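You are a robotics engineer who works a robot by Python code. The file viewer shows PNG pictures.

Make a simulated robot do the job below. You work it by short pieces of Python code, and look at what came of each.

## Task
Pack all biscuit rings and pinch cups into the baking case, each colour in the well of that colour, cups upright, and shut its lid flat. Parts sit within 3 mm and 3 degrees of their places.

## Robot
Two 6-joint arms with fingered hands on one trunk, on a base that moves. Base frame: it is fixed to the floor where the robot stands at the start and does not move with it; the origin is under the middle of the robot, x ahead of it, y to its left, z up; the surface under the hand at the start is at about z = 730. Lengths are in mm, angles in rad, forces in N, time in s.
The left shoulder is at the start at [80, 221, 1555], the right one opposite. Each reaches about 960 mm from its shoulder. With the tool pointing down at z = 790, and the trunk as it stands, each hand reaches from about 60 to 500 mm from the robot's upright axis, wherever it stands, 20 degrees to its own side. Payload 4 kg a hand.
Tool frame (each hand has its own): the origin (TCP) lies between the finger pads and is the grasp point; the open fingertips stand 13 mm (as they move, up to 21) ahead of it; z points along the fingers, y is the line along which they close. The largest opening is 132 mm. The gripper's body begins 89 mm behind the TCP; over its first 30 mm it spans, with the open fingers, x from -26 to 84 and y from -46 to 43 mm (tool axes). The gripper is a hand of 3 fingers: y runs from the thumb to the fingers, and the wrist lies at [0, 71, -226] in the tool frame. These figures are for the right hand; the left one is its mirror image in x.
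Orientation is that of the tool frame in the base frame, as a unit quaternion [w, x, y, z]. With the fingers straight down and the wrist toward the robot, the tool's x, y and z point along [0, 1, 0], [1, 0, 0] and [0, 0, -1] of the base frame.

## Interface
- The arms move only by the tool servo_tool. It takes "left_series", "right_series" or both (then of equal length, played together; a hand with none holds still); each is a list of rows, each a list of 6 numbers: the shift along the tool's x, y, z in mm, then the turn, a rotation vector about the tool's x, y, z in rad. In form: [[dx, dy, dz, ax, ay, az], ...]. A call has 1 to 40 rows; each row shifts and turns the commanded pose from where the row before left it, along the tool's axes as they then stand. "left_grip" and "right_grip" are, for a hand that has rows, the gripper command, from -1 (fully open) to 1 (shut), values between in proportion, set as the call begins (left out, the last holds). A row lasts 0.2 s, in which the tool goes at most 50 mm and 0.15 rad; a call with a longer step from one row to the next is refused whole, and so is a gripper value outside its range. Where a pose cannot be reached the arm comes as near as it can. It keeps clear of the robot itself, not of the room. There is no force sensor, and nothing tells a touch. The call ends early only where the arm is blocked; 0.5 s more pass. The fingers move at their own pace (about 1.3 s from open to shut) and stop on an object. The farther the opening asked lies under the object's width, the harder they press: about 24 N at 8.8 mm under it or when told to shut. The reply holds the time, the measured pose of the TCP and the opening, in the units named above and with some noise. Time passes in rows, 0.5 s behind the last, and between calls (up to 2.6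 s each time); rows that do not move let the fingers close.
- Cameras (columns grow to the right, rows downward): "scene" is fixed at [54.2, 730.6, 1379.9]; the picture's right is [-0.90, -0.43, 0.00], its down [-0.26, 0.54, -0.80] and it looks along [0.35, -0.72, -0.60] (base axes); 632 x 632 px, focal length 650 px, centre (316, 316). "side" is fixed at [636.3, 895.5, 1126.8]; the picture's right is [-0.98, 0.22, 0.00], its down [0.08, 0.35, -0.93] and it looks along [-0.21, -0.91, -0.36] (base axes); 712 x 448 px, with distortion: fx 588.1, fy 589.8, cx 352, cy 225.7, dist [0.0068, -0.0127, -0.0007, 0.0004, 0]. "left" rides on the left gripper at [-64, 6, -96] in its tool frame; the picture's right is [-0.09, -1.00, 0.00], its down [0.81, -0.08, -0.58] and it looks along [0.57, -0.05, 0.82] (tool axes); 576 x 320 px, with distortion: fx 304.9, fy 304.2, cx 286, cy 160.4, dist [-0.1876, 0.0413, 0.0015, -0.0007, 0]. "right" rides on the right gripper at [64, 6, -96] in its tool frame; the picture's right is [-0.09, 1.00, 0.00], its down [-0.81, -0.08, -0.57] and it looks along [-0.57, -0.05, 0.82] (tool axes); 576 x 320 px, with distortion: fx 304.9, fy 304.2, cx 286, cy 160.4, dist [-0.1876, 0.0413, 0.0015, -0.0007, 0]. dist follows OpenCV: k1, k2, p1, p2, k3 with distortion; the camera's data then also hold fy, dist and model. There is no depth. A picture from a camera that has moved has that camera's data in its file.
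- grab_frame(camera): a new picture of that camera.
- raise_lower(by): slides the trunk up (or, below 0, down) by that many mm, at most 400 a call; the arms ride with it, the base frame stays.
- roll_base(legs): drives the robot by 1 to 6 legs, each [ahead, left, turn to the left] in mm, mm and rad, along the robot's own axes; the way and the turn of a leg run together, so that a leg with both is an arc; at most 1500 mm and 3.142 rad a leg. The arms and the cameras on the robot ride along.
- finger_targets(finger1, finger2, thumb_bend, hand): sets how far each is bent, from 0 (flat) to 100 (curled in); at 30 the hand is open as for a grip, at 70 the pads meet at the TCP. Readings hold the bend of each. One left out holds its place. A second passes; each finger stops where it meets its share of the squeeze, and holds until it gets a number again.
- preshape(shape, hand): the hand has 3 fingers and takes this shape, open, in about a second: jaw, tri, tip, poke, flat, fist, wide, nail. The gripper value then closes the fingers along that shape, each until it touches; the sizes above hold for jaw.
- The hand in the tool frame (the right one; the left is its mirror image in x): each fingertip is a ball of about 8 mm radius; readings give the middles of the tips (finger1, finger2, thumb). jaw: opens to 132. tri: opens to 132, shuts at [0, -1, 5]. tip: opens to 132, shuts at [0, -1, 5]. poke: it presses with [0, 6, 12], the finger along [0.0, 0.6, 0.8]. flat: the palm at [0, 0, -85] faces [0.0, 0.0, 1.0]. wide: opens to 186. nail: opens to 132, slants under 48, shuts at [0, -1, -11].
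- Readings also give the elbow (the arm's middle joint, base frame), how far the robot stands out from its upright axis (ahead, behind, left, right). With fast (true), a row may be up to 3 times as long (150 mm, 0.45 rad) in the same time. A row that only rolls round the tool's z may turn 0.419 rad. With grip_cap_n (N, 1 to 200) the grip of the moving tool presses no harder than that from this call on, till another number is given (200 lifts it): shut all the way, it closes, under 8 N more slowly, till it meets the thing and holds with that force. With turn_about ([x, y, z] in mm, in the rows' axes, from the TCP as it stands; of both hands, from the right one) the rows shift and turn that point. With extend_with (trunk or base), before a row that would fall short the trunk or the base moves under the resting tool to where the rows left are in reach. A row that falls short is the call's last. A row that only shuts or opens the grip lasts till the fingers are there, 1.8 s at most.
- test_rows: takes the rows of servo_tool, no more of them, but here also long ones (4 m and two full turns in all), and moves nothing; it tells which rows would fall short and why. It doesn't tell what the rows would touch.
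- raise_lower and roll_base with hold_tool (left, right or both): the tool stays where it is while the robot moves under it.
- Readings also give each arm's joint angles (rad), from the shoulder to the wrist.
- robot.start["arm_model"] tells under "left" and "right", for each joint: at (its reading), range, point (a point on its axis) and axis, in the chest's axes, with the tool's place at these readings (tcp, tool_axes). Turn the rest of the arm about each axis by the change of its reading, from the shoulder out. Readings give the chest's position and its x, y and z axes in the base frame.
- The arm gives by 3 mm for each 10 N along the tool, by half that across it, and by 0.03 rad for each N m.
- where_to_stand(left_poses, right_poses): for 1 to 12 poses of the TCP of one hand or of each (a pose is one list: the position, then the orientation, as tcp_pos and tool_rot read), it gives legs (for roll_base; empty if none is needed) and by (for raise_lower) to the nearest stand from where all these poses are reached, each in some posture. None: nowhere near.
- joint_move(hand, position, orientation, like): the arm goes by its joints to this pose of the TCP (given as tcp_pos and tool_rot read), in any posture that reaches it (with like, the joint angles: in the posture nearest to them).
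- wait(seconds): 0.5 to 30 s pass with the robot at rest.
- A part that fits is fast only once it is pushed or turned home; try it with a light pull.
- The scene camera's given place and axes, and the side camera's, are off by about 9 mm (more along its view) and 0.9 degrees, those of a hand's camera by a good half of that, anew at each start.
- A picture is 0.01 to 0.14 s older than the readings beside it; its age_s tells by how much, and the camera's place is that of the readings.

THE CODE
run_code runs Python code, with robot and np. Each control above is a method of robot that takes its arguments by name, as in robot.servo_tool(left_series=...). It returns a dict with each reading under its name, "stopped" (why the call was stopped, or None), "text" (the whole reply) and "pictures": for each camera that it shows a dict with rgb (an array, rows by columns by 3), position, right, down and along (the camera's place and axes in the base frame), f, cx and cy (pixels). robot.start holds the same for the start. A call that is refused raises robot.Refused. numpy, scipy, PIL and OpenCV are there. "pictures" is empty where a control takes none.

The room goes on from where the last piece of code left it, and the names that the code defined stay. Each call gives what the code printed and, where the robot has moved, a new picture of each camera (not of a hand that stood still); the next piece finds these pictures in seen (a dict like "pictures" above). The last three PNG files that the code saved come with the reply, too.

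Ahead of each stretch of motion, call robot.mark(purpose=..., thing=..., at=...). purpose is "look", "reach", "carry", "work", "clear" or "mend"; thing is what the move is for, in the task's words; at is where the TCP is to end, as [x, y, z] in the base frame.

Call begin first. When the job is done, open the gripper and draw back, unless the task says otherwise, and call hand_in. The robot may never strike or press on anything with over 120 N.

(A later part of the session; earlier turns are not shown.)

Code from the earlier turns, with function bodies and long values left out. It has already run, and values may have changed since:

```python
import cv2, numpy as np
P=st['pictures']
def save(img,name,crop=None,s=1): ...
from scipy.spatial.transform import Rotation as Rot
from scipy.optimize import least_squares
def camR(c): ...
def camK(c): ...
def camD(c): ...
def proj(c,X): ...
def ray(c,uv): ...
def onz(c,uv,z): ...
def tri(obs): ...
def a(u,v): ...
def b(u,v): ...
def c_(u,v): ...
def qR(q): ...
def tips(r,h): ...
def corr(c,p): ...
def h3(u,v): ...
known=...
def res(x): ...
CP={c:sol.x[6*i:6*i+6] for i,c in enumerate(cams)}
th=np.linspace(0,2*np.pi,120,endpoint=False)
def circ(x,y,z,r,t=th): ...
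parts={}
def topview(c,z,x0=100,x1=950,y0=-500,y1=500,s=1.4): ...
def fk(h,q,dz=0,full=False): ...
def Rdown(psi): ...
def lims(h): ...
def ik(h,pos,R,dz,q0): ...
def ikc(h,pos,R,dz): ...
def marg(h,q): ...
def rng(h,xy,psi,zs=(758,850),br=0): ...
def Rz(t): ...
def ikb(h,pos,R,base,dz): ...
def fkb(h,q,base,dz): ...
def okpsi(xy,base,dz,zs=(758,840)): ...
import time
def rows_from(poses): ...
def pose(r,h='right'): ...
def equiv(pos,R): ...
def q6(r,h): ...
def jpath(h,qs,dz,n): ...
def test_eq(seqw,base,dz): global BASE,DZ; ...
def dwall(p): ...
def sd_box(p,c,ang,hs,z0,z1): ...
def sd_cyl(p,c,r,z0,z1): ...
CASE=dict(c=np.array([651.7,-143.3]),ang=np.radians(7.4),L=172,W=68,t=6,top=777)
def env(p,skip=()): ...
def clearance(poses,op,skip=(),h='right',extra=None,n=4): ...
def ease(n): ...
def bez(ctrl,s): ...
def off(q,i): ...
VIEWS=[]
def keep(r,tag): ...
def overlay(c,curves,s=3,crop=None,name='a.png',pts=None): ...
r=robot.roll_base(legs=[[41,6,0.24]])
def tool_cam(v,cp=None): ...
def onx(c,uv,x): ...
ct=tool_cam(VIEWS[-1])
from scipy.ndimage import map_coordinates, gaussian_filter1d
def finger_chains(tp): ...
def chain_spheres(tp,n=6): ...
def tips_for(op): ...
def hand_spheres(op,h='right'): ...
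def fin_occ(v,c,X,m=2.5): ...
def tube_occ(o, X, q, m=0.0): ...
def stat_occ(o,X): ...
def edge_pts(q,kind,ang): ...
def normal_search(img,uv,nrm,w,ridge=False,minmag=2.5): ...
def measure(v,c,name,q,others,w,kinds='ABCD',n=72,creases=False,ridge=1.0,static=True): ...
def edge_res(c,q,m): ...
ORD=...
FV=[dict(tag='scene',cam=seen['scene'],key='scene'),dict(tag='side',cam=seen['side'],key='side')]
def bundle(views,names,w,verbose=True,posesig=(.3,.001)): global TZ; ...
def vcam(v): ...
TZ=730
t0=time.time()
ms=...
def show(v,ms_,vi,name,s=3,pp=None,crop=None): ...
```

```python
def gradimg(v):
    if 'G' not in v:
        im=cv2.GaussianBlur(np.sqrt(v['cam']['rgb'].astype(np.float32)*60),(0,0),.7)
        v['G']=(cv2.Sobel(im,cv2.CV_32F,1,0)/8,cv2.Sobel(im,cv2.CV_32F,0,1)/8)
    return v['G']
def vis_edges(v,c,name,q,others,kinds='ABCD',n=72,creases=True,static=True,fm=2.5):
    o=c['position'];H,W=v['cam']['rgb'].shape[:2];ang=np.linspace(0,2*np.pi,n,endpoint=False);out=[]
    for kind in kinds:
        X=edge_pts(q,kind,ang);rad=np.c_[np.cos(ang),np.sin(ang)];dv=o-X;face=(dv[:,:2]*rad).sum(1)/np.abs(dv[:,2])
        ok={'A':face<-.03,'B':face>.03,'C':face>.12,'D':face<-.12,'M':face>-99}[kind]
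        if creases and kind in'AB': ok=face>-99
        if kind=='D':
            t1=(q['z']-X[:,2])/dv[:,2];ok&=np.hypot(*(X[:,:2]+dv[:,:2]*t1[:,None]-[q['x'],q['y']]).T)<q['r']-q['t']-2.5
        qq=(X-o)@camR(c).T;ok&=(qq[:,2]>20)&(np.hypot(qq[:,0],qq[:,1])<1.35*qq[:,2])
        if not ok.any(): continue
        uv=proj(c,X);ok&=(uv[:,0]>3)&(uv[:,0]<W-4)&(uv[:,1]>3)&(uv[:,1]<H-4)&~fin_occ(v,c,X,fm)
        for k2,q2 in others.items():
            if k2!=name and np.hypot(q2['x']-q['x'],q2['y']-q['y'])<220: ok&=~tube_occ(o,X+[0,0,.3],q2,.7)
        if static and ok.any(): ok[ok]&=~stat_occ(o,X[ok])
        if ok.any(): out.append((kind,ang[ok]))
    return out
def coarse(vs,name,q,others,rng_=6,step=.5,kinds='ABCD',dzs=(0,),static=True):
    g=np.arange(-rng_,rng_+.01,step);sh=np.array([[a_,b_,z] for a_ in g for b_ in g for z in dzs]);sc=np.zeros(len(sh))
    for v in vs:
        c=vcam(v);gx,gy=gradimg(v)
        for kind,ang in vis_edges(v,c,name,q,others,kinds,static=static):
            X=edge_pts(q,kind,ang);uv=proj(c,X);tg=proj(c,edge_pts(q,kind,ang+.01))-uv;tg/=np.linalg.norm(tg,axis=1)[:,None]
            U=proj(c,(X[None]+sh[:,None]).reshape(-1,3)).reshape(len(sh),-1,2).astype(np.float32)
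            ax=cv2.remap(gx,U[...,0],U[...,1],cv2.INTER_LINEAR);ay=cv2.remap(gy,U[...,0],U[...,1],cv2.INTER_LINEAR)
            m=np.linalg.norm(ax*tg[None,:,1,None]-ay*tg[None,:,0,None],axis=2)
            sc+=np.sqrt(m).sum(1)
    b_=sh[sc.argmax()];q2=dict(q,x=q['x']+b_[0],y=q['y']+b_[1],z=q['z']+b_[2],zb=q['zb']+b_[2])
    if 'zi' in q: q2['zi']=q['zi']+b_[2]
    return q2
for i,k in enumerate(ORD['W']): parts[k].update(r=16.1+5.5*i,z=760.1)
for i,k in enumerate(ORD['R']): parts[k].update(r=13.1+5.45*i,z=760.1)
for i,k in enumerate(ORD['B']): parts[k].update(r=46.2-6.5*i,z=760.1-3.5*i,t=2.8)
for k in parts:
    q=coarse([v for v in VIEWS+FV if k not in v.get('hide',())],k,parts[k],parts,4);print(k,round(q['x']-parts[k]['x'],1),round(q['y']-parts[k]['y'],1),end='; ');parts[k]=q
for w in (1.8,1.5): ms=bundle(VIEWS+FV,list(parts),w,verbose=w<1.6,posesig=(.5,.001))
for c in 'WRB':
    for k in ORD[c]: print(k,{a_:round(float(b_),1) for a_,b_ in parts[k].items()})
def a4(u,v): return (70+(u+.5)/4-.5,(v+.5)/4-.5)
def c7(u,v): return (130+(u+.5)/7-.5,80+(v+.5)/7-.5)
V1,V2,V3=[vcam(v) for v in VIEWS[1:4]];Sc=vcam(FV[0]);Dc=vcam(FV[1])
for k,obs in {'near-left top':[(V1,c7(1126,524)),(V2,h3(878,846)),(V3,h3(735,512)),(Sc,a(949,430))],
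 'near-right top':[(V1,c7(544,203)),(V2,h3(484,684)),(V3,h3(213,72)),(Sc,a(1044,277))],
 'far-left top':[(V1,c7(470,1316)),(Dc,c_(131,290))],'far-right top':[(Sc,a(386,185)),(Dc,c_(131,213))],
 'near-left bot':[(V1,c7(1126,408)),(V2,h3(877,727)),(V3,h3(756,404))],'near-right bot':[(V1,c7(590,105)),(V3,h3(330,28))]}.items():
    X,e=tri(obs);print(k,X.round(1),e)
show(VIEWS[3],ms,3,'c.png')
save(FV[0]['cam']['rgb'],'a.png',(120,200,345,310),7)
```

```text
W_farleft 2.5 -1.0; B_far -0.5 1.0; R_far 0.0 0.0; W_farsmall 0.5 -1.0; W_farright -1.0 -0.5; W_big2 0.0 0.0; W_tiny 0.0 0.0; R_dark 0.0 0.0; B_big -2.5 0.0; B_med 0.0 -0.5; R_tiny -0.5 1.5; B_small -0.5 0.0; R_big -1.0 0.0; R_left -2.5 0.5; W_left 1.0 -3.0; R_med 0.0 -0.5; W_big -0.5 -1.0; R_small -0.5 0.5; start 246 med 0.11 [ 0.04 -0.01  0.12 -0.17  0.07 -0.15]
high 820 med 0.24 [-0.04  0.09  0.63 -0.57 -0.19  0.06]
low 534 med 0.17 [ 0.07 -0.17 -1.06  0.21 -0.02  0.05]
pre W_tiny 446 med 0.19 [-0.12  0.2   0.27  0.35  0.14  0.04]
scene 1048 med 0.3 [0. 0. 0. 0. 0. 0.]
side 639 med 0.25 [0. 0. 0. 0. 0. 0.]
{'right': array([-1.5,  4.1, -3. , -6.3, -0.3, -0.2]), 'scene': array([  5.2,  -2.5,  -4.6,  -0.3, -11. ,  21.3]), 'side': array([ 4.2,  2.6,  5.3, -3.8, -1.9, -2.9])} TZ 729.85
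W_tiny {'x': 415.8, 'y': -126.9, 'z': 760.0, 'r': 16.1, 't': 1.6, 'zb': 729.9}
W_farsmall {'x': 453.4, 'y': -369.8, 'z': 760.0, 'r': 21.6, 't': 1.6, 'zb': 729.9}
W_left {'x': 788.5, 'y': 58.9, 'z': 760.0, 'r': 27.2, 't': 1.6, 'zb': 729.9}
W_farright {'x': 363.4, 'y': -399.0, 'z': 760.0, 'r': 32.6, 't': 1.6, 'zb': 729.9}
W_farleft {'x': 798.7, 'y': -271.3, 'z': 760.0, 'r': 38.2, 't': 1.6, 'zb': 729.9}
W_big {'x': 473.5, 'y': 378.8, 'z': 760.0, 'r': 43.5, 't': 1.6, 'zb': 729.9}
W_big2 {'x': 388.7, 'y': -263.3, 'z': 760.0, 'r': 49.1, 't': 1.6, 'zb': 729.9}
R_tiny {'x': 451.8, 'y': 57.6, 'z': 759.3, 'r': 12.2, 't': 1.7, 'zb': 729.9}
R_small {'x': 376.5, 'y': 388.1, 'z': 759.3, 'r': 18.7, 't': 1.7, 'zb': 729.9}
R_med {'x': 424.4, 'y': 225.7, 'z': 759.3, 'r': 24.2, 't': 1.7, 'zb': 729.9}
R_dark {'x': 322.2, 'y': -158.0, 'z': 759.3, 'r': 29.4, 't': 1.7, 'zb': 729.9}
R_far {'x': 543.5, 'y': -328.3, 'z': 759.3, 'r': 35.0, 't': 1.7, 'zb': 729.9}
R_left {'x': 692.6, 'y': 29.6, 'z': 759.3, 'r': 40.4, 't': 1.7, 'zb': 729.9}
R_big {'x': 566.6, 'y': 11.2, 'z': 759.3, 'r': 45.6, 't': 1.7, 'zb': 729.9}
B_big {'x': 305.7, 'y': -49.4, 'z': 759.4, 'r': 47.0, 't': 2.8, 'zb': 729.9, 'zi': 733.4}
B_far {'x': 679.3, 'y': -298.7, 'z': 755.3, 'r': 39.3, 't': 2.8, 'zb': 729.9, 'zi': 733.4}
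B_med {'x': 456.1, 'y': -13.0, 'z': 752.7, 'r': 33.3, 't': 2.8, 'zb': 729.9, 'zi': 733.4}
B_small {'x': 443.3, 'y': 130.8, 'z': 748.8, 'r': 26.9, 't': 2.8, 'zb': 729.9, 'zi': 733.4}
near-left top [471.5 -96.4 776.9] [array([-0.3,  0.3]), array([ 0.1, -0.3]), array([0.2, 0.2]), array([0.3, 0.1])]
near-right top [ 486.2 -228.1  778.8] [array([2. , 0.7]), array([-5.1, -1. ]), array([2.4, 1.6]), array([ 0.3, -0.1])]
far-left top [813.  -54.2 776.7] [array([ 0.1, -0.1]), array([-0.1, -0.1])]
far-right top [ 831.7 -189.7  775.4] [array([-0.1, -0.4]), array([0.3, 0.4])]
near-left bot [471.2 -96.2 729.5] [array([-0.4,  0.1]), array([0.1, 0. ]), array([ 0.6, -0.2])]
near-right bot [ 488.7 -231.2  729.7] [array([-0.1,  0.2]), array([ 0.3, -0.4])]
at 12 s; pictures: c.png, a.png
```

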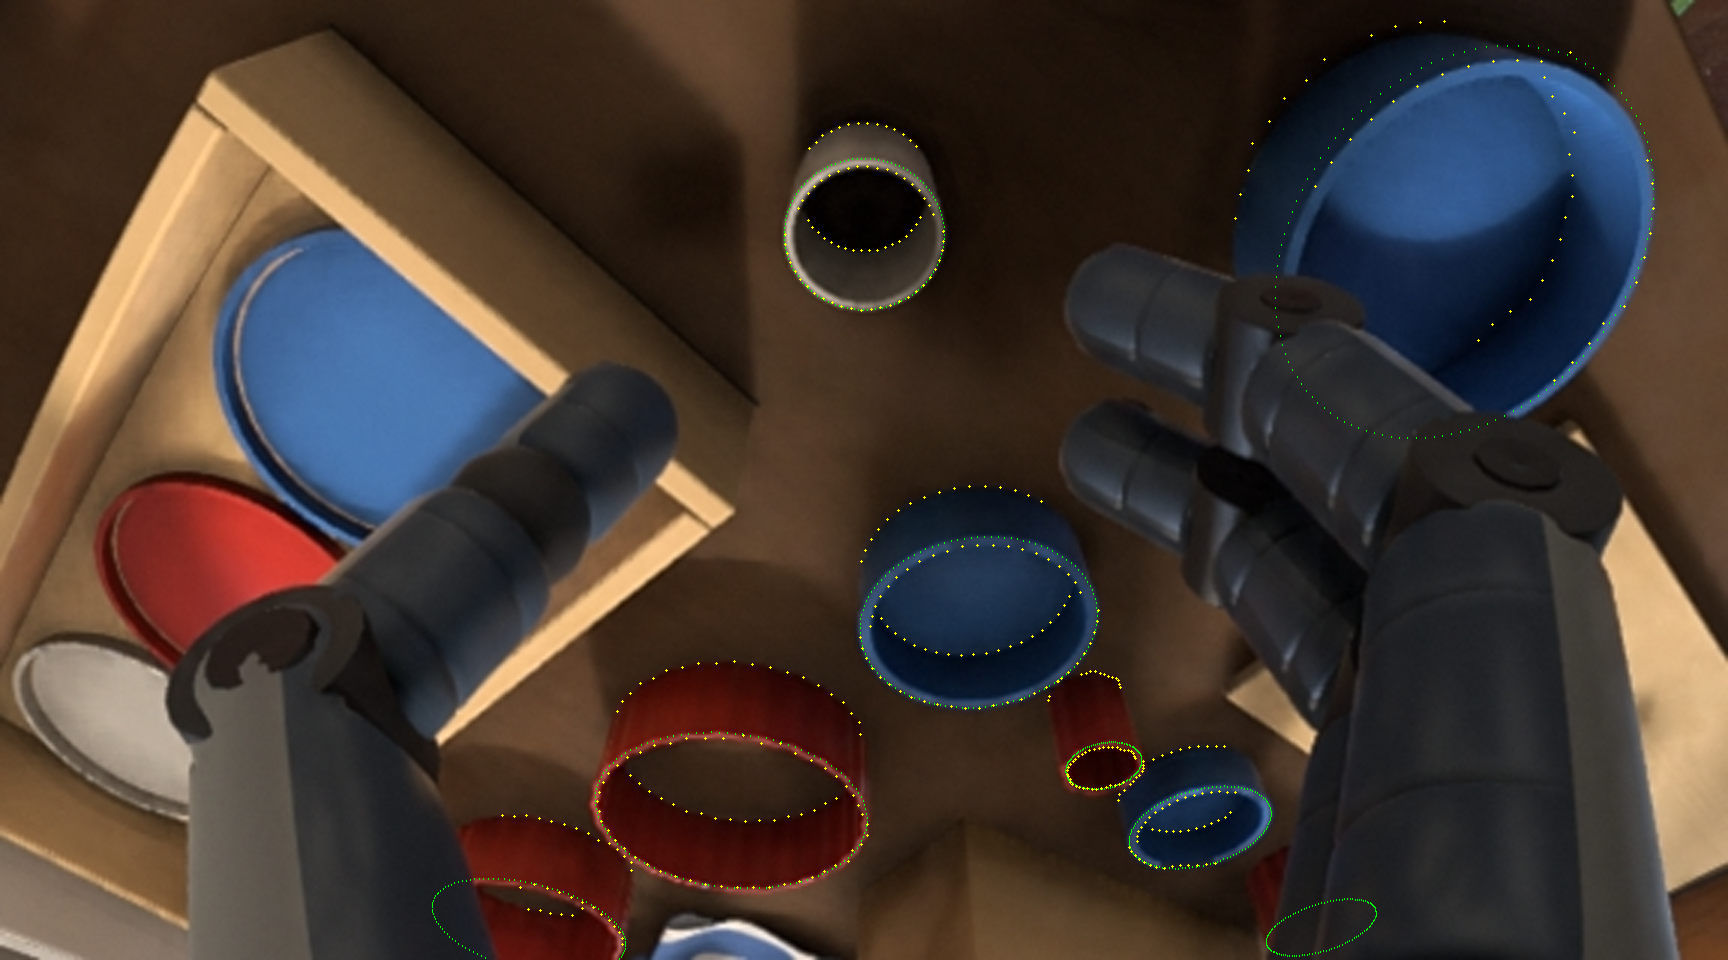

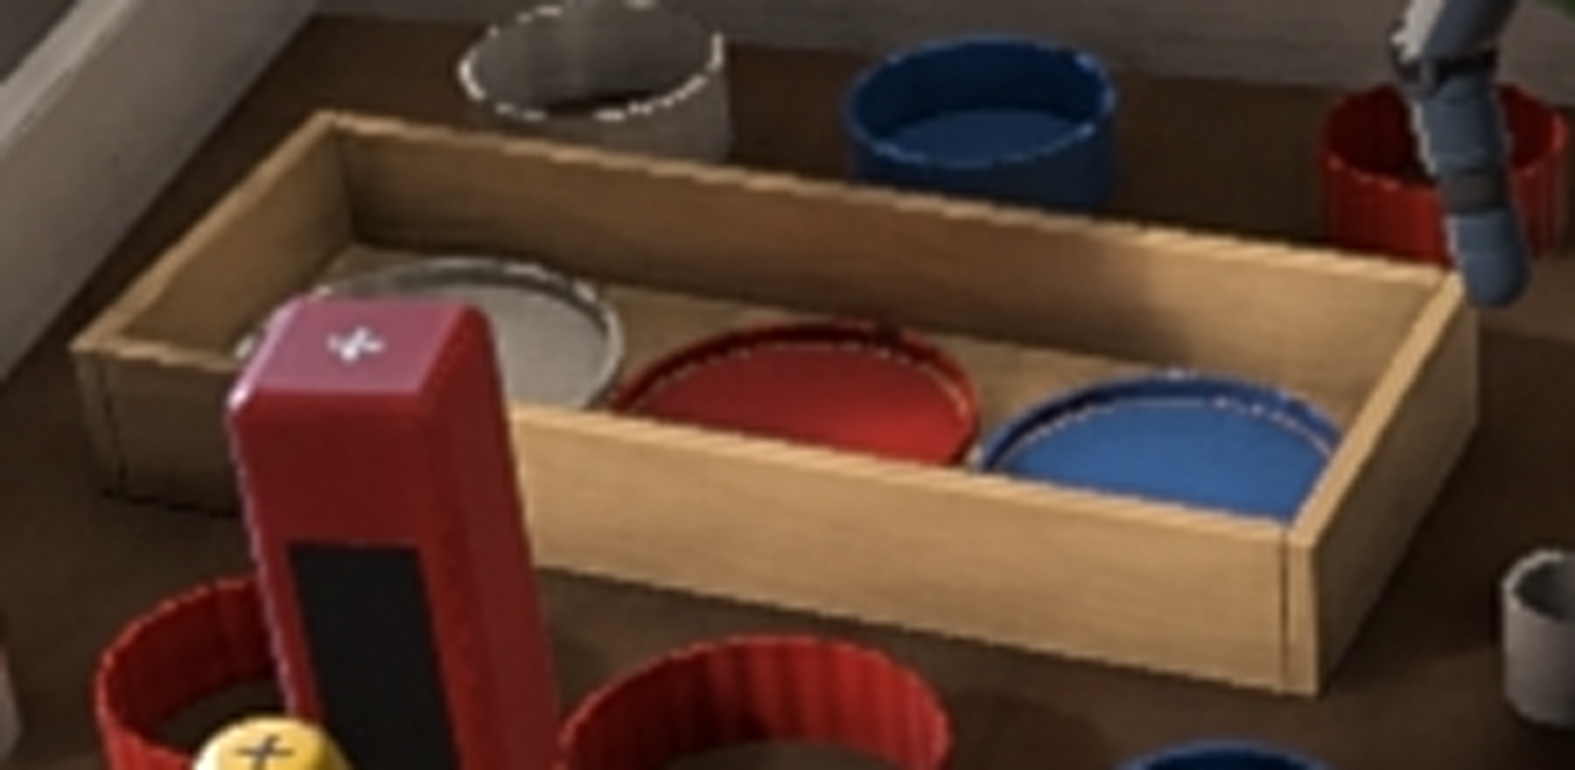

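```python
def refine(vs,name,q,others,free=('x','y'),ws=(2.5,1.5,1.2),kinds='ABCD',creases=False,static=True,n=96,ridge=1.0):
    q=dict(q)
    def mk(x):
        q2=dict(q)
        for k,val in zip(free,x):
            if k=='dz':
                for kk in('z','zb','zi'):
                    if kk in q: q2[kk]=q[kk]+val
            else: q2[k]=val
        return q2
    for w in ws:
        ms=[]
        for i,v in enumerate(vs):
            c=vcam(v)
            for m in measure(v,c,name,q,others,w,kinds,n=n,creases=creases,static=static,ridge=ridge): m['c']=c;m['vi']=i;ms.append(m)
        if not ms or sum(len(m['ang']) for m in ms)<10: return None,[],9
        s=least_squares(lambda x:np.concatenate([edge_res(m['c'],mk(x),m) for m in ms]),[0. if k=='dz' else q[k] for k in free],loss='cauchy',f_scale=.5)
        q=mk(s.x)
    return q,ms,float(np.median(np.abs(s.fun)))
for k in parts:
    o=[]
    for v in VIEWS+FV:
        if k in v.get('hide',()) or sum(len(a_) for _,a_ in vis_edges(v,vcam(v),k,parts[k],parts))<40: continue
        q=coarse([v],k,parts[k],parts,5);q,m_,e=refine([v],k,q,parts)
        if q: o.append(f"{v['tag'][:5]} {q['x']-parts[k]['x']:.1f},{q['y']-parts[k]['y']:.1f}({e:.2f})")
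    print(k,' | '.join(o))
```

```text
W_farleft low -3.4,-2.1(0.27) | scene 0.1,-0.4(0.35) | side 0.3,1.9(0.28)
B_far start 0.4,0.1(0.21) | high 0.3,-0.3(0.32) | low 0.6,0.2(0.38) | scene 0.4,-0.4(0.43) | side 0.4,-3.1(0.34)
R_far start -0.2,-0.0(0.29) | high 0.1,0.1(0.26) | low 0.1,0.0(0.36) | side -0.6,-0.5(0.33)
W_farsmall start 0.0,0.1(0.10) | high 0.0,-0.2(0.09) | low -0.1,0.1(0.11)
W_farright start 0.1,0.0(0.08) | scene -0.7,-0.2(0.32)
W_big2 start -0.1,-0.0(0.06) | high 0.0,-0.1(0.11) | low 0.0,0.0(0.15)
W_tiny high 0.1,0.3(0.12) | low -0.0,-0.1(0.06) | pre W -0.0,-0.0(0.12) | scene 0.5,-0.4(0.25)
R_dark high -0.9,0.5(0.32) | low 0.1,-0.0(0.36) | scene -0.1,-0.1(0.39) | side 0.0,0.8(0.43)
B_big high -0.9,-0.2(0.25) | pre W 0.7,2.9(0.31) | scene 1.4,0.1(0.20) | side 0.4,-0.6(0.25)
B_med high -0.2,0.1(0.11) | low 0.1,0.1(0.08) | pre W -0.0,-0.1(0.11) | scene 0.4,3.9(0.36) | side -1.4,4.9(0.16)
R_tiny high -0.2,-0.2(0.21) | low -0.1,-0.3(0.17) | pre W 0.6,-0.6(0.31) | scene 0.2,1.7(0.29) | side 2.3,1.4(0.16)
B_small high 0.7,-3.6(0.28) | pre W 0.1,0.0(0.07) | scene -0.0,0.0(0.11) | side 0.1,6.4(0.24)
R_big high 0.2,-0.0(0.38) | low 0.0,-0.3(0.22) | pre W 0.2,0.1(0.41) | scene -0.6,-0.3(0.34) | side 0.0,0.8(0.10)
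R_left high 1.0,-0.4(0.36) | pre W 2.7,-0.2(0.32) | scene -0.1,-0.5(0.26) | side 1.9,-3.0(0.34)
W_left high 0.8,1.0(0.28) | scene 0.2,-0.1(0.14) | side -0.5,-0.9(0.09)
R_med scene 0.1,0.1(0.28) | side -0.2,-0.3(0.22)
W_big scene -0.2,0.0(0.17) | side 0.1,-0.0(0.10)
R_small scene 0.1,-0.1(0.23) | side -0.6,1.5(0.35)
at 12 s; pictures: none, as the robot has not moved
```

```python
CASE.update(c=np.array([650.8,-142.7]),ang=np.radians(7.05),L=172.2,W=68,top=776.7)
wells={}
u_=np.array([np.cos(CASE['ang']),np.sin(CASE['ang'])])
for k,s_,r_ in(('B',-108,51),('R',-2,50.5),('W',106,54)):
    c0=CASE['c']+u_*s_;wells[k]=dict(x=c0[0],y=c0[1],r=r_,t=2,z=742,zb=736)
def circfit(X):
    A=np.c_[2*X[:,:2],np.ones(len(X))];s=np.linalg.lstsq(A,(X[:,:2]**2).sum(1),rcond=None)[0];return s[0],s[1],np.sqrt(s[2]+s[0]**2+s[1]**2)
def s7(u,v): return (120+(u+.5)/7-.5,200+(v+.5)/7-.5)
vs=VIEWS[1:4]+FV[:1]
for k in wells:
    q=coarse(vs,k,wells[k],{},5,kinds='AC',dzs=(-2,-1,0,1,2));print(k,q)
    q,m_,e=refine(vs,k,q,{},free=('x','y','r','z'),kinds='AC');print(k,q,e);wells[k]=q
for v,nm,cr,s_ in((VIEWS[1],'a.png',(130,80,310,280),6),(VIEWS[3],'b.png',(0,0,260,300),4),(FV[0],'c.png',(120,200,345,310),7)):
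    overlay(vcam(v),[edge_pts(q,kd,th) for q in wells.values() for kd in 'AD'],s=s_,crop=cr,name=nm)
```

```text
B {'x': np.float64(543.6165423531194), 'y': np.float64(-155.9554293351576), 'r': 51, 't': 2, 'z': np.float64(742.0), 'zb': np.float64(736.0)}
B {'x': np.float64(543.6245910082725), 'y': np.float64(-156.0365118134399), 'r': np.float64(49.91194152089196), 't': 2, 'z': np.float64(742.8924097822743), 'zb': np.float64(736.0)} 0.2356637396347179
R {'x': np.float64(652.3151211546874), 'y': np.float64(-141.94547091361403), 'r': 50.5, 't': 2, 'z': np.float64(743.0), 'zb': np.float64(737.0)}
R {'x': np.float64(651.8877060425752), 'y': np.float64(-142.4971907666345), 'r': np.float64(49.98929813623825), 't': 2, 'z': np.float64(742.3006685329234), 'zb': np.float64(737.0)} 0.24655185542568525
W {'x': np.float64(760.9985788015679), 'y': np.float64(-128.69004157845643), 'r': 54, 't': 2, 'z': np.float64(744.0), 'zb': np.float64(738.0)}
W {'x': np.float64(759.7787890887134), 'y': np.float64(-128.72813240161773), 'r': np.float64(53.24035213693274), 't': 2, 'z': np.float64(744.9766978589462), 'zb': np.float64(738.0)} 0.13285205968522573
at 12 s; pictures: a.png, b.png, c.png
```

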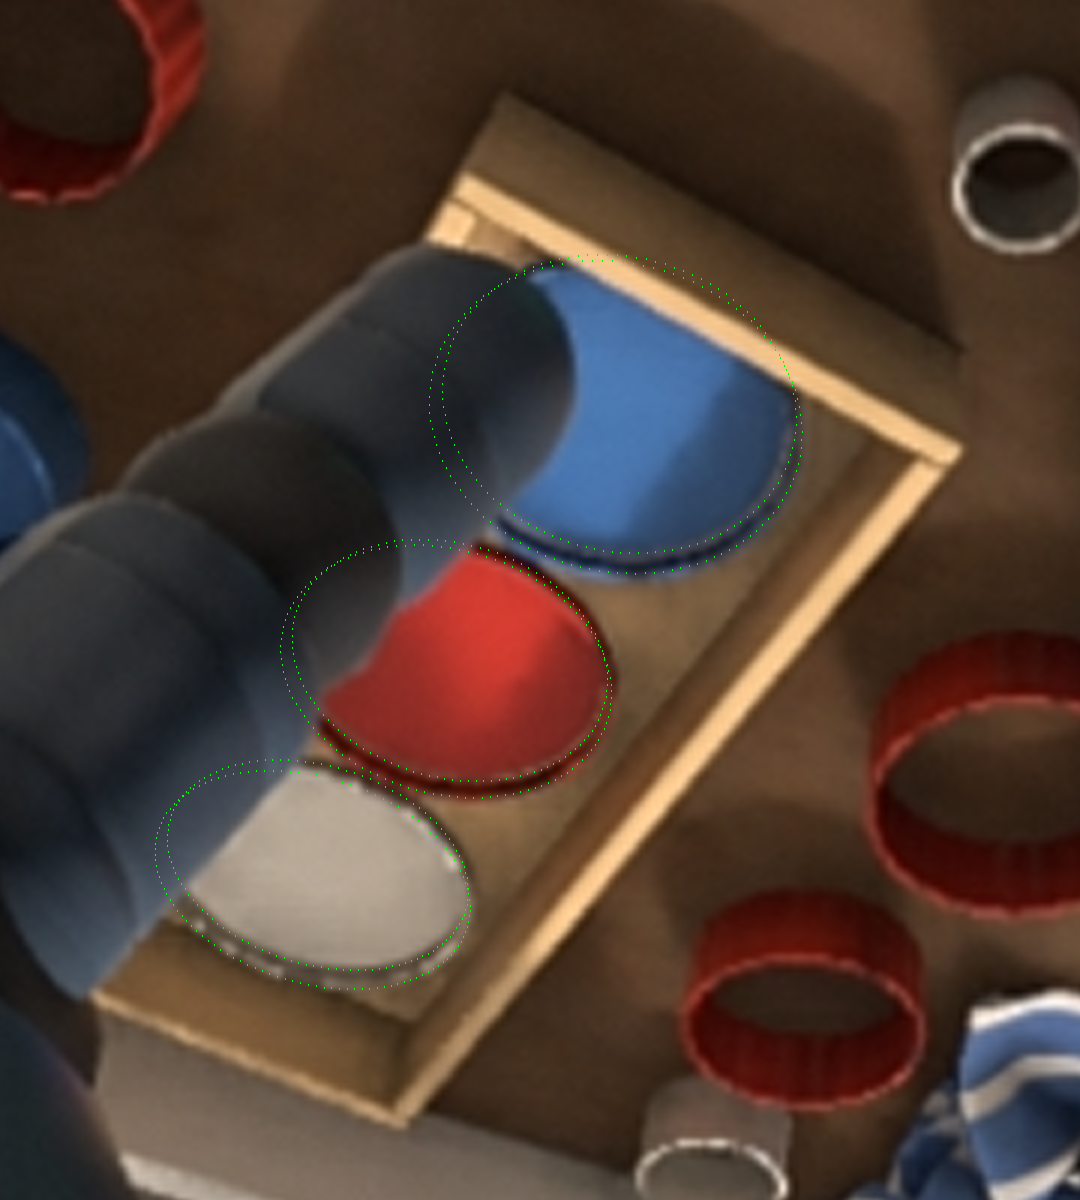

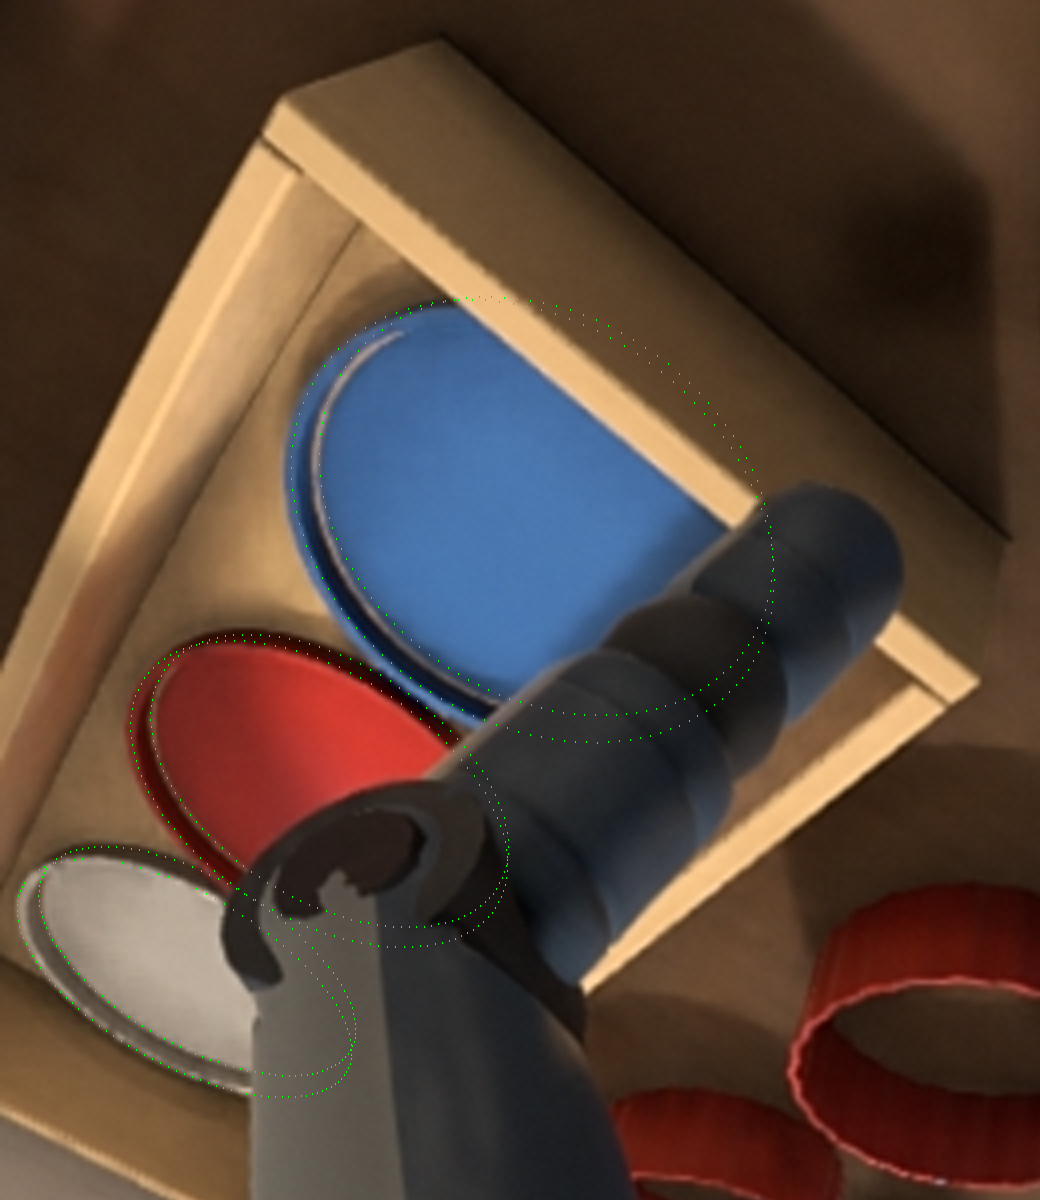

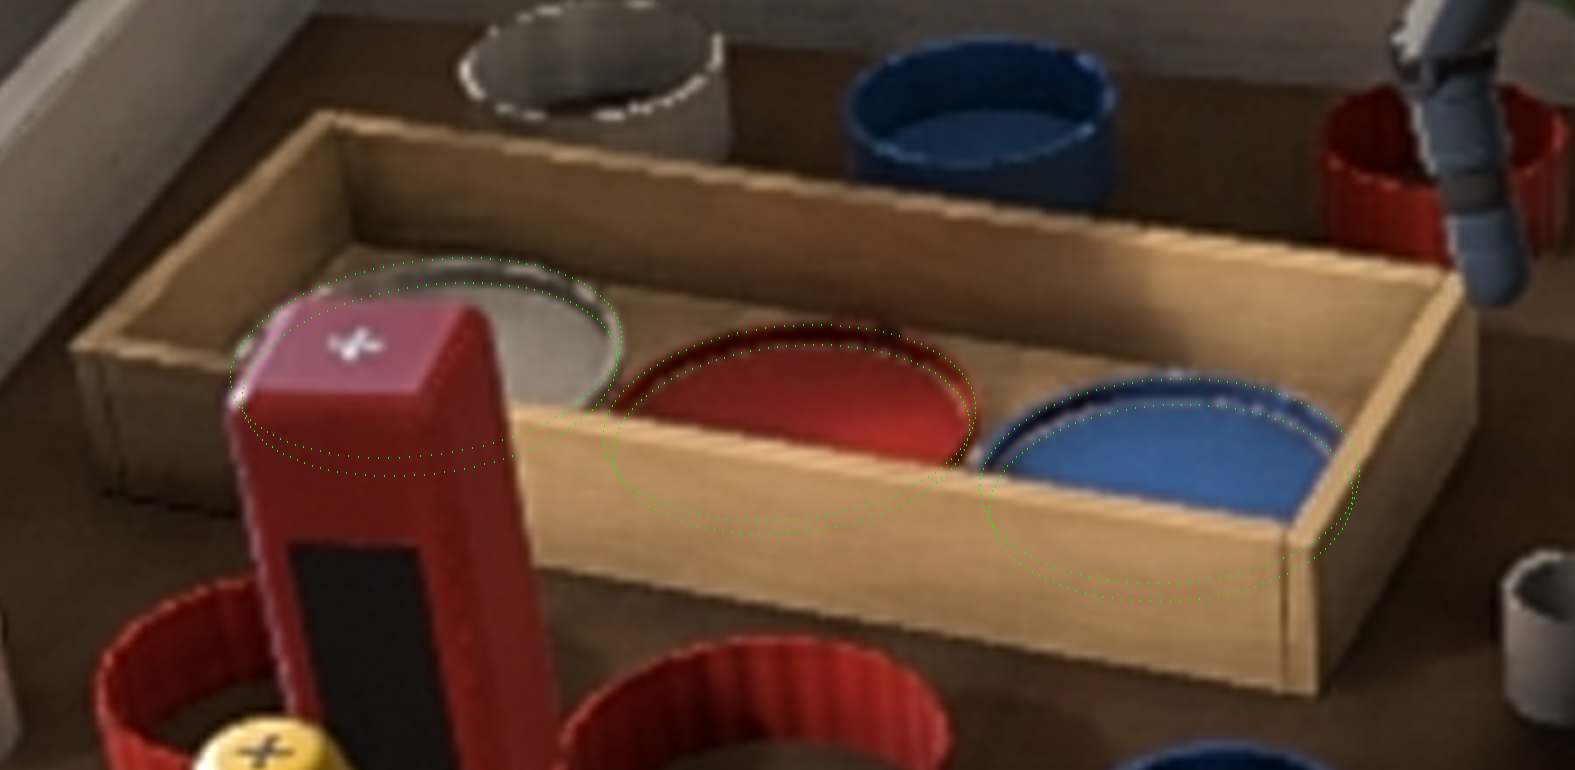

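```python
RM=np.mean([camR(tool_cam(v,np.zeros(6))) for v in VIEWS],axis=0);U_,_,Vt_=np.linalg.svd(RM);RM=U_@Vt_
TM=np.array([64,6.3,-95.6])
def campose(c):
    R=camR(c).T@RM;U_,_,Vt_=np.linalg.svd(R);R=U_@Vt_;return np.array(c['position'])-R@TM,R
for v in VIEWS: print(v['tag'],(campose(v['cam'])[0]-pose(v['r'])[0]).round(2),(1e3*Rot.from_matrix(campose(v['cam'])[1]@pose(v['r'])[1].T).as_rotvec()).round(1))
def sph_sil(o,cen,r):
    d=cen-o;L=np.linalg.norm(d);d=d/L;e1=np.cross(d,[0.3,0.2,1]);e1/=np.linalg.norm(e1);e2=np.cross(d,e1)
    return cen-d*r*r/L+r*np.sqrt(1-r*r/L/L)*(np.outer(np.cos(th),e1)+np.outer(np.sin(th),e2))
for v,nm in((VIEWS[3],'a.png'),(VIEWS[0],'b.png')):
    c=corr(v['cam'],CP['right']);p,R=campose(v['cam'])
    overlay(c,[sph_sil(c['position'],p+R@np.array(t),8.2) for t in v['r']['right_fingertips']],s=4,crop=(80,60,520,200),name=nm)
def psi_of(R): return np.degrees(np.arctan2(R[1,1],R[0,1]))%360
def make_path(p0,R0,wps,vmax=44,acc=16,v0=None,vend=None,wmax=0.135):
    # wps: (x,y,z,psi,blend)
    ps0=psi_of(R0);pts=[np.r_[p0,ps0]]+[np.array(w[:4],float) for w in wps];bl=[0]+[w[4] if len(w)>4 else 0 for w in wps]
    Ls=lambda a_,b_:max(np.linalg.norm((b_-a_)[:3]),1e-6)
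    dense=[pts[0]]
    def line(a_,b_):
        n=max(2,int(max(Ls(a_,b_),abs(b_[3]-a_[3])*3)));dense.extend(a_+(b_-a_)*s for s in np.linspace(0,1,n+1)[1:])
    for i in range(1,len(pts)):
        if i==len(pts)-1 or bl[i]==0: line(dense[-1],pts[i]);continue
        l0=Ls(pts[i-1],pts[i]);l1=Ls(pts[i],pts[i+1])
        b0=min(bl[i],l0*(0.95 if bl[i-1]==0 else .5));b1=min(bl[i]*1.6,l1*(0.95 if (i+1==len(pts)-1 or bl[i+1]==0) else .5))
        if abs((pts[i+1]-pts[i])[2])>0.7*l1: b1=min(bl[i],b1);b0=min(bl[i]*1.6,l0*(0.95 if bl[i-1]==0 else .5))
        A=pts[i]+(pts[i-1]-pts[i])*b0/l0;B=pts[i]+(pts[i+1]-pts[i])*b1/l1
        line(dense[-1],A);dense.extend(bez([A,pts[i],B],s) for s in np.linspace(0,1,60)[1:])
    d=np.array(dense);ds=np.maximum(np.linalg.norm(np.diff(d[:,:3],axis=0),axis=1),np.abs(np.radians(np.diff(d[:,3])))*vmax/wmax)+1e-6
    s=np.r_[0,np.cumsum(ds)];vel=np.minimum(vmax,np.minimum(np.sqrt(2*acc*s+9),np.sqrt(2*acc*(s[-1]-s)+4)))
    if v0: vel=np.minimum(vel,np.sqrt(v0[0]**2+2*acc*np.maximum(s-v0[1],0)))
    if vend: vel=np.minimum(vel,np.sqrt(vend[0]**2+2*acc*np.maximum(s[-1]-s-vend[1],0)))
    t=np.r_[0,np.cumsum(ds/((vel[1:]+vel[:-1])/2))];n=int(np.ceil(t[-1]))
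    ts=np.linspace(0,t[-1],n+1)[1:];q=np.array([np.interp(ts,t,d[:,j]) for j in range(4)]).T
    E=Rot.from_matrix(R0@Rdown(ps0).T).as_rotvec()
    return [(np.array(p0),R0)]+[(x[:3],Rot.from_rotvec(E*max(0,1-(i+1)/min(n,4))).as_matrix()@Rdown(x[3])) for i,x in enumerate(q)]
BASE=(39.3,11.7,0.2425);DZ=-209
def kin_check(seq):
    m=[];el=[]
    for p,R in seq:
        s=ikb('right',p,R,BASE,DZ)
        if s is None: return 'UNREACHABLE'
        m.append(marg('right',s[0]).min());el.append(s[0])
    el=np.array(el);return f'joint margin {min(m):.2f}, max joint step {np.abs(np.diff(el,axis=0)).max():.2f}, min elbow bend {el[:,2].min():.2f}'
def cur(): return campose(VIEWS[-1]['cam'])
def gval(op): return float(np.clip(1-(op+1.5)/66,-1,1)) if op<125 else -1.
def go(seq,tag,grip=None,cap=None,pre=0,post=0):
    rows=rows_from(seq).round(5).tolist() if len(seq)>1 else []
    rows=[[0]*6]*pre+rows+[[0]*6]*post
    kw={}
    if grip is not None: kw['right_grip']=grip
    if cap is not None: kw['grip_cap_n']=cap
    r=robot.servo_tool(right_series=rows,**kw);v=keep(r,tag);v['key']='right';v['goal']=seq[-1]
    p,R=cur();e=Rot.from_matrix(R@seq[-1][1].T).as_rotvec()
    print(f"[{tag}] rows {len(rows)} stop {r['stopped']} tcp {p.round(1)} err {(p-seq[-1][0]).round(1)} rot {(e*1e3).round(1)} read-cam {(pose(r)[0]-p).round(1)} open {r['right_opening']} chest {r['chest position'][2]} t {r['clock']}")
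    if r['stopped']: print(r['text'])
    return v
def yoff(r_): return ((r_+8)-np.sqrt((r_+8)**2-147)-1.3)/2
def grasp_tcp(q,psi,z):
    return np.r_[(np.array([q['x'],q['y'],0])-Rdown(psi)@[0.3,yoff(q['r']),0])[:2],z]
g=grasp_tcp(parts['W_tiny'],150,756)
seq=make_path(*cur(),[(*g[:2],800,150,20),(*g,150)],vend=(12,15))
print(len(seq),kin_check(seq),clearance(seq,51,skip=['W_tiny']),rows_from(seq).round(2))
```

```text
start [-0.15 -1.3  -0.2 ] [ 0.1 -2.   0.4]
high [-1.82  0.09 -0.54] [-0.1 -0.9  0.6]
low [ 0.35 -0.2  -1.45] [-0.6 -0.7  0.5]
pre W_tiny [-0.71  0.49 -1.74] [-0.7 -0.  -1.5]
6 joint margin 0.22, max joint step 0.07, min elbow bend 2.12 [('case', (10.6, 5)), ('table', (10.8, 5)), ('R_dark', (27.1, 5)), ('B_big', (32.9, 5))] [[-7.700e-01 -4.700e-01  1.005e+01 -0.000e+00 -0.000e+00  0.000e+00]
 [-1.480e+00 -9.000e-01  2.447e+01 -0.000e+00 -0.000e+00  0.000e+00]
 [-5.600e-01 -3.100e-01  2.455e+01 -0.000e+00 -0.000e+00  0.000e+00]
 [-1.000e-02  1.000e-02  1.262e+01 -0.000e+00 -0.000e+00 -0.000e+00]
 [ 0.000e+00  0.000e+00  8.270e+00  0.000e+00  0.000e+00  0.000e+00]]
at 12 s; pictures: a.png, b.png
```

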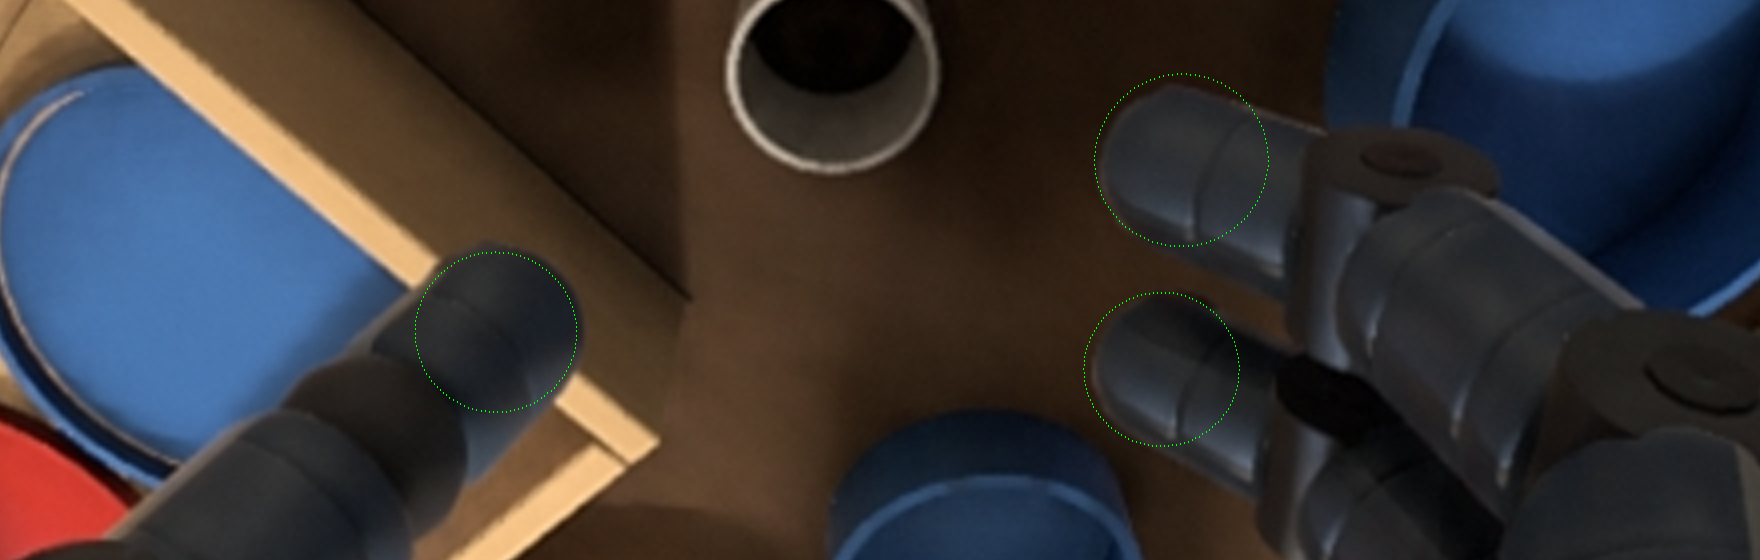

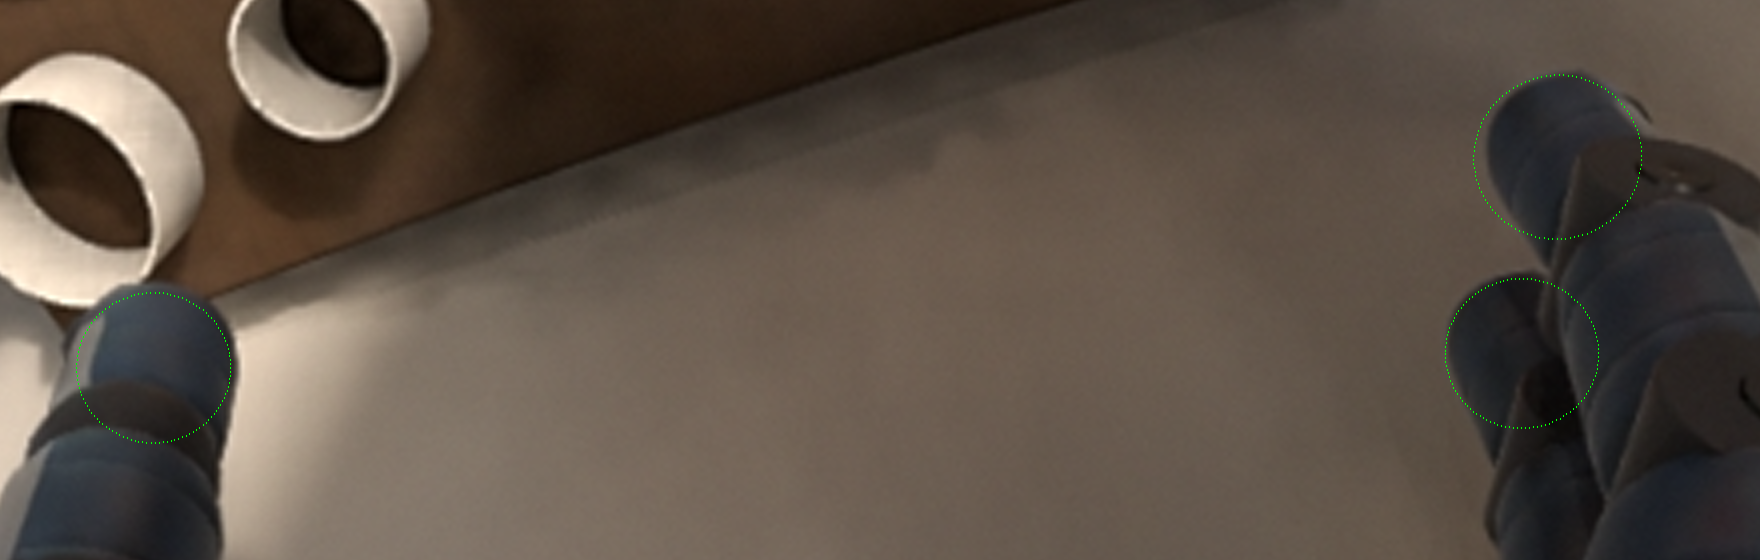

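```python
robot.mark(purpose='reach',thing='smallest white biscuit ring',at=g.round().tolist())
v=go(seq,'at W_tiny')
def look_at(v,k,rng_=3,free=('x','y'),name='a.png',s=3):
    q=coarse([v],k,parts[k],parts,rng_);q,m_,e=refine([v],k,q,parts,free=free)
    p,R=campose(v['cam']);loc=R.T@(np.array([q['x'],q['y'],q['z']])-p)
    print(k,'seen at',round(q['x'],1),round(q['y'],1),round(q['z'],1),'r',round(q['r'],2),'moved',round(q['x']-parts[k]['x'],1),round(q['y']-parts[k]['y'],1),'fit',round(e,2),'n',sum(len(m['ang']) for m in m_),'rim centre in tool',loc.round(1))
    if name: overlay(vcam(v),[edge_pts(q,'A',th)],s=s,name=name,pts=np.vstack([m['uv'] for m in m_]))
    return q,loc
q,loc=look_at(v,'W_tiny');look_at(v,'W_tiny',free=('x','y','dz'))
```

```text
[at W_tiny] rows 5 stop None tcp [ 418.9 -126.5  756.2] err [2.1 0.6 0.2] rot [-6.   2.1  2.5] read-cam [0.7 1.4 0.7] open 51.4 chest 1344.5 t 13.6
W_tiny seen at 415.7 -127.7 760.0 r 16.11 moved -0.2 -0.9 fit 0.23 n 155 rim centre in tool [ 2.7  2.2 -3.7]
W_tiny seen at 415.8 -127.5 759.6 r 16.11 moved -0.0 -0.7 fit 0.15 n 155 rim centre in tool [ 2.5  2.2 -3.3]
at 14 s; pictures: scene, right, side, a.png
```

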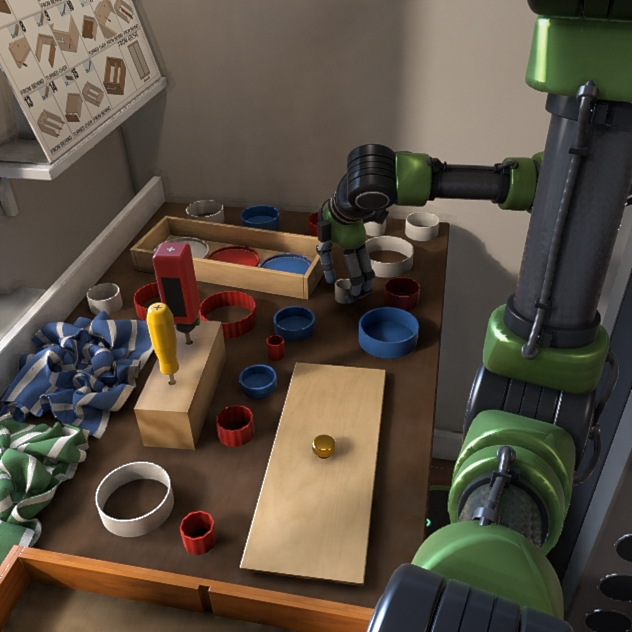

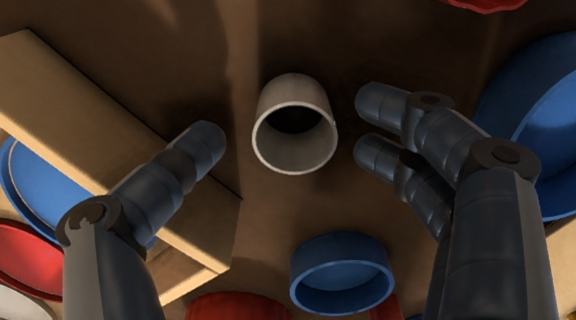

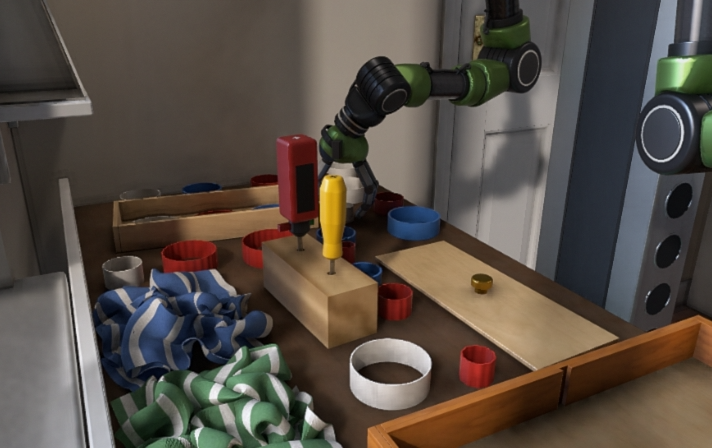

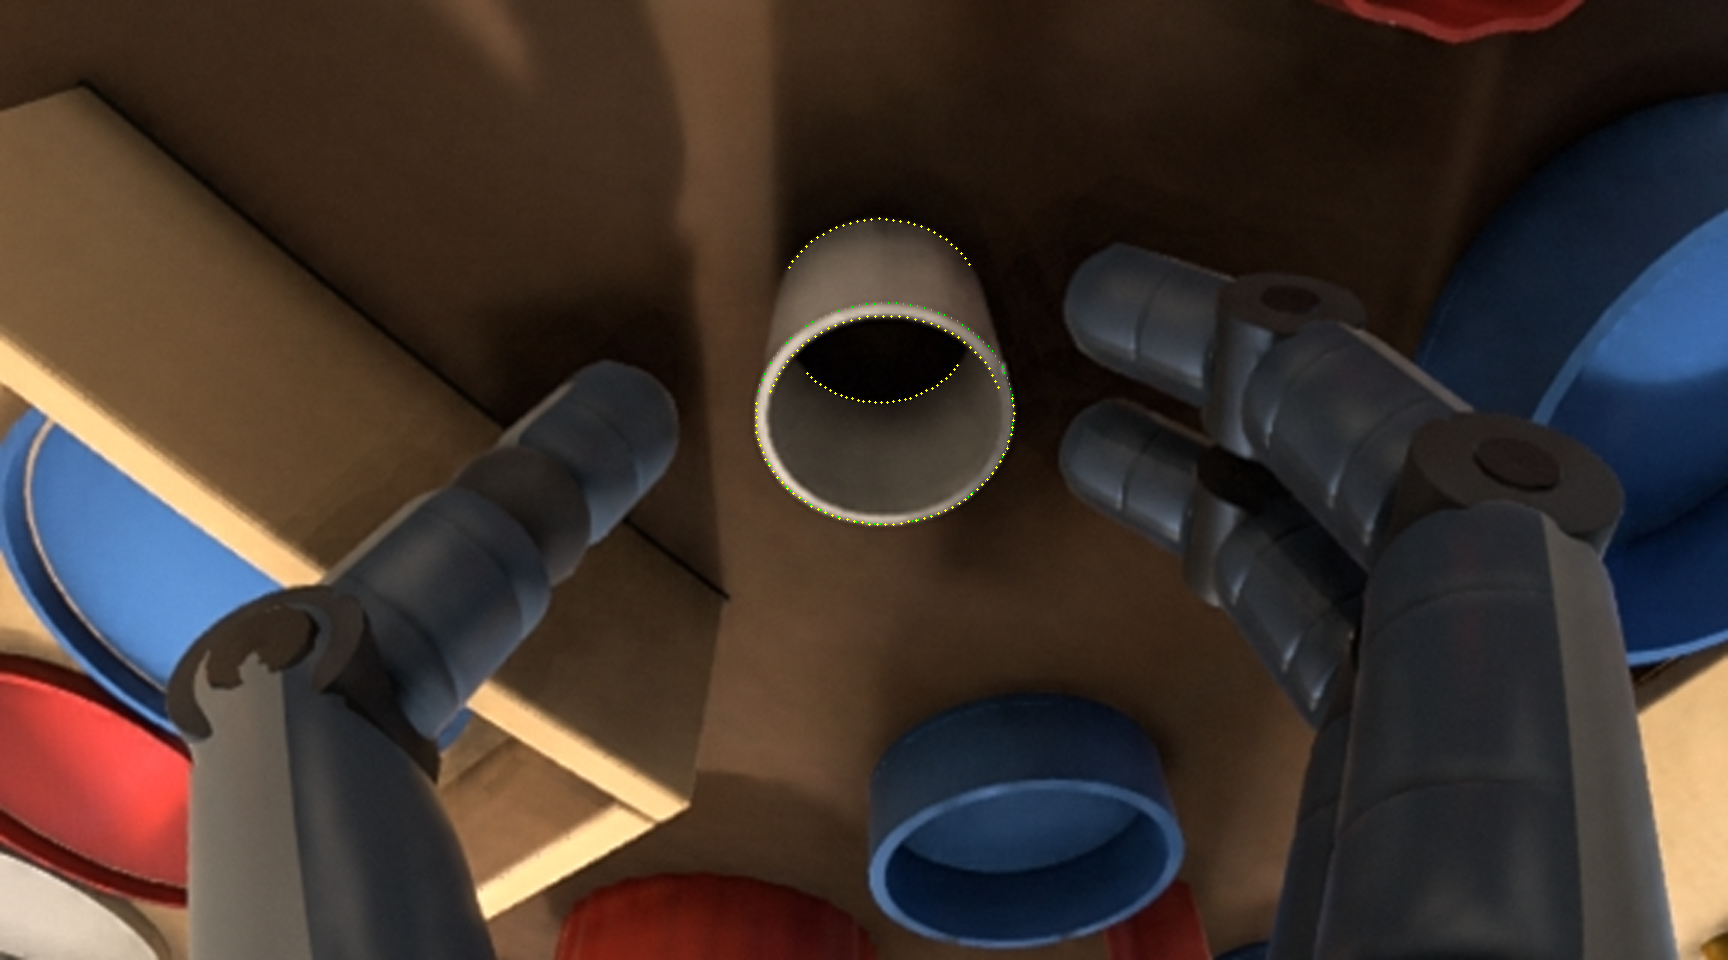

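```python
def rest_view(tag=None):
    v0=VIEWS[-1];c=robot.grab_frame(camera='right')['pictures']['right']
    v=dict(tag=tag or v0['tag']+'*',cam=c,r=v0['r'],key='right',goal=v0.get('goal'));VIEWS.append(v)
    d=campose(c)[0]-campose(v0['cam'])[0];print('since last picture',d.round(2),(1e3*Rot.from_matrix(campose(c)[1]@campose(v0['cam'])[1].T).as_rotvec()).round(1))
    return v
print(campose(seen['right'])[0],seen['right']['age_s'])
v=rest_view();q,loc=look_at(v,'W_tiny',free=('x','y','dz'),name=None)
print(VIEWS[-1]['r']['text'])
```

```text
[ 418.92651903 -126.50353464  756.21147068] 0.102
since last picture [0. 0. 0.] [0. 0. 0.]
W_tiny seen at 415.8 -127.5 759.6 r 16.11 moved -0.0 -0.7 fit 0.16 n 155 rim centre in tool [ 2.5  2.2 -3.3]
clock: 13.6
left_tcp_pos: [51.6, 739.0, 923.9]
left_tool_rot: [-0.003, -0.008, 0.89, 0.456]
left_opening: 131.9
left_shape: jaw
left_bend: [30.0, 30.0, 30.0]
left_fingertips: [[-12.1, 74.1, 4.5], [12.3, 74.0, 4.6], [-0.3, -74.4, 4.0]]
left_joint angles: [1.361, 0.003, 0.0, 2.105, 0.009, -1.859, -0.012]
left_elbow: [63.3, 283.2, 967.8]
right_tcp_pos: [419.6, -125.1, 756.9]
right_tool_rot: [-0.001, -0.502, 0.865, -0.002]
right_opening: 51.4
right_shape: jaw
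right_bend: [54.0, 54.0, 54.0]
right_fingertips: [[12.6, 34.0, 5.5], [-11.9, 33.6, 6.0], [0.2, -35.1, 4.2]]
right_joint angles: [-0.227, -0.463, 0.0, 2.115, -0.599, -1.276, -2.087]
right_elbow: [53.3, -245.4, 990.7]
right joints allow a turn about the tool's z of: [1.047, -0.524]
trunk travel left (down, up): [-598.0, 242.0]
robot x, y, heading: [39.5, 11.8, 0.241]
stands out: [396.0, 290.0, 766.0, 310.0]
chest position: [39.9, 12.2, 1344.5]
chest axes: [[0.9709, 0.2394, -0.0006], [-0.2394, 0.9709, -0.0007], [0.0004, 0.0008, 1.0]]
at 14 s; pictures: none, as the robot has not moved
```

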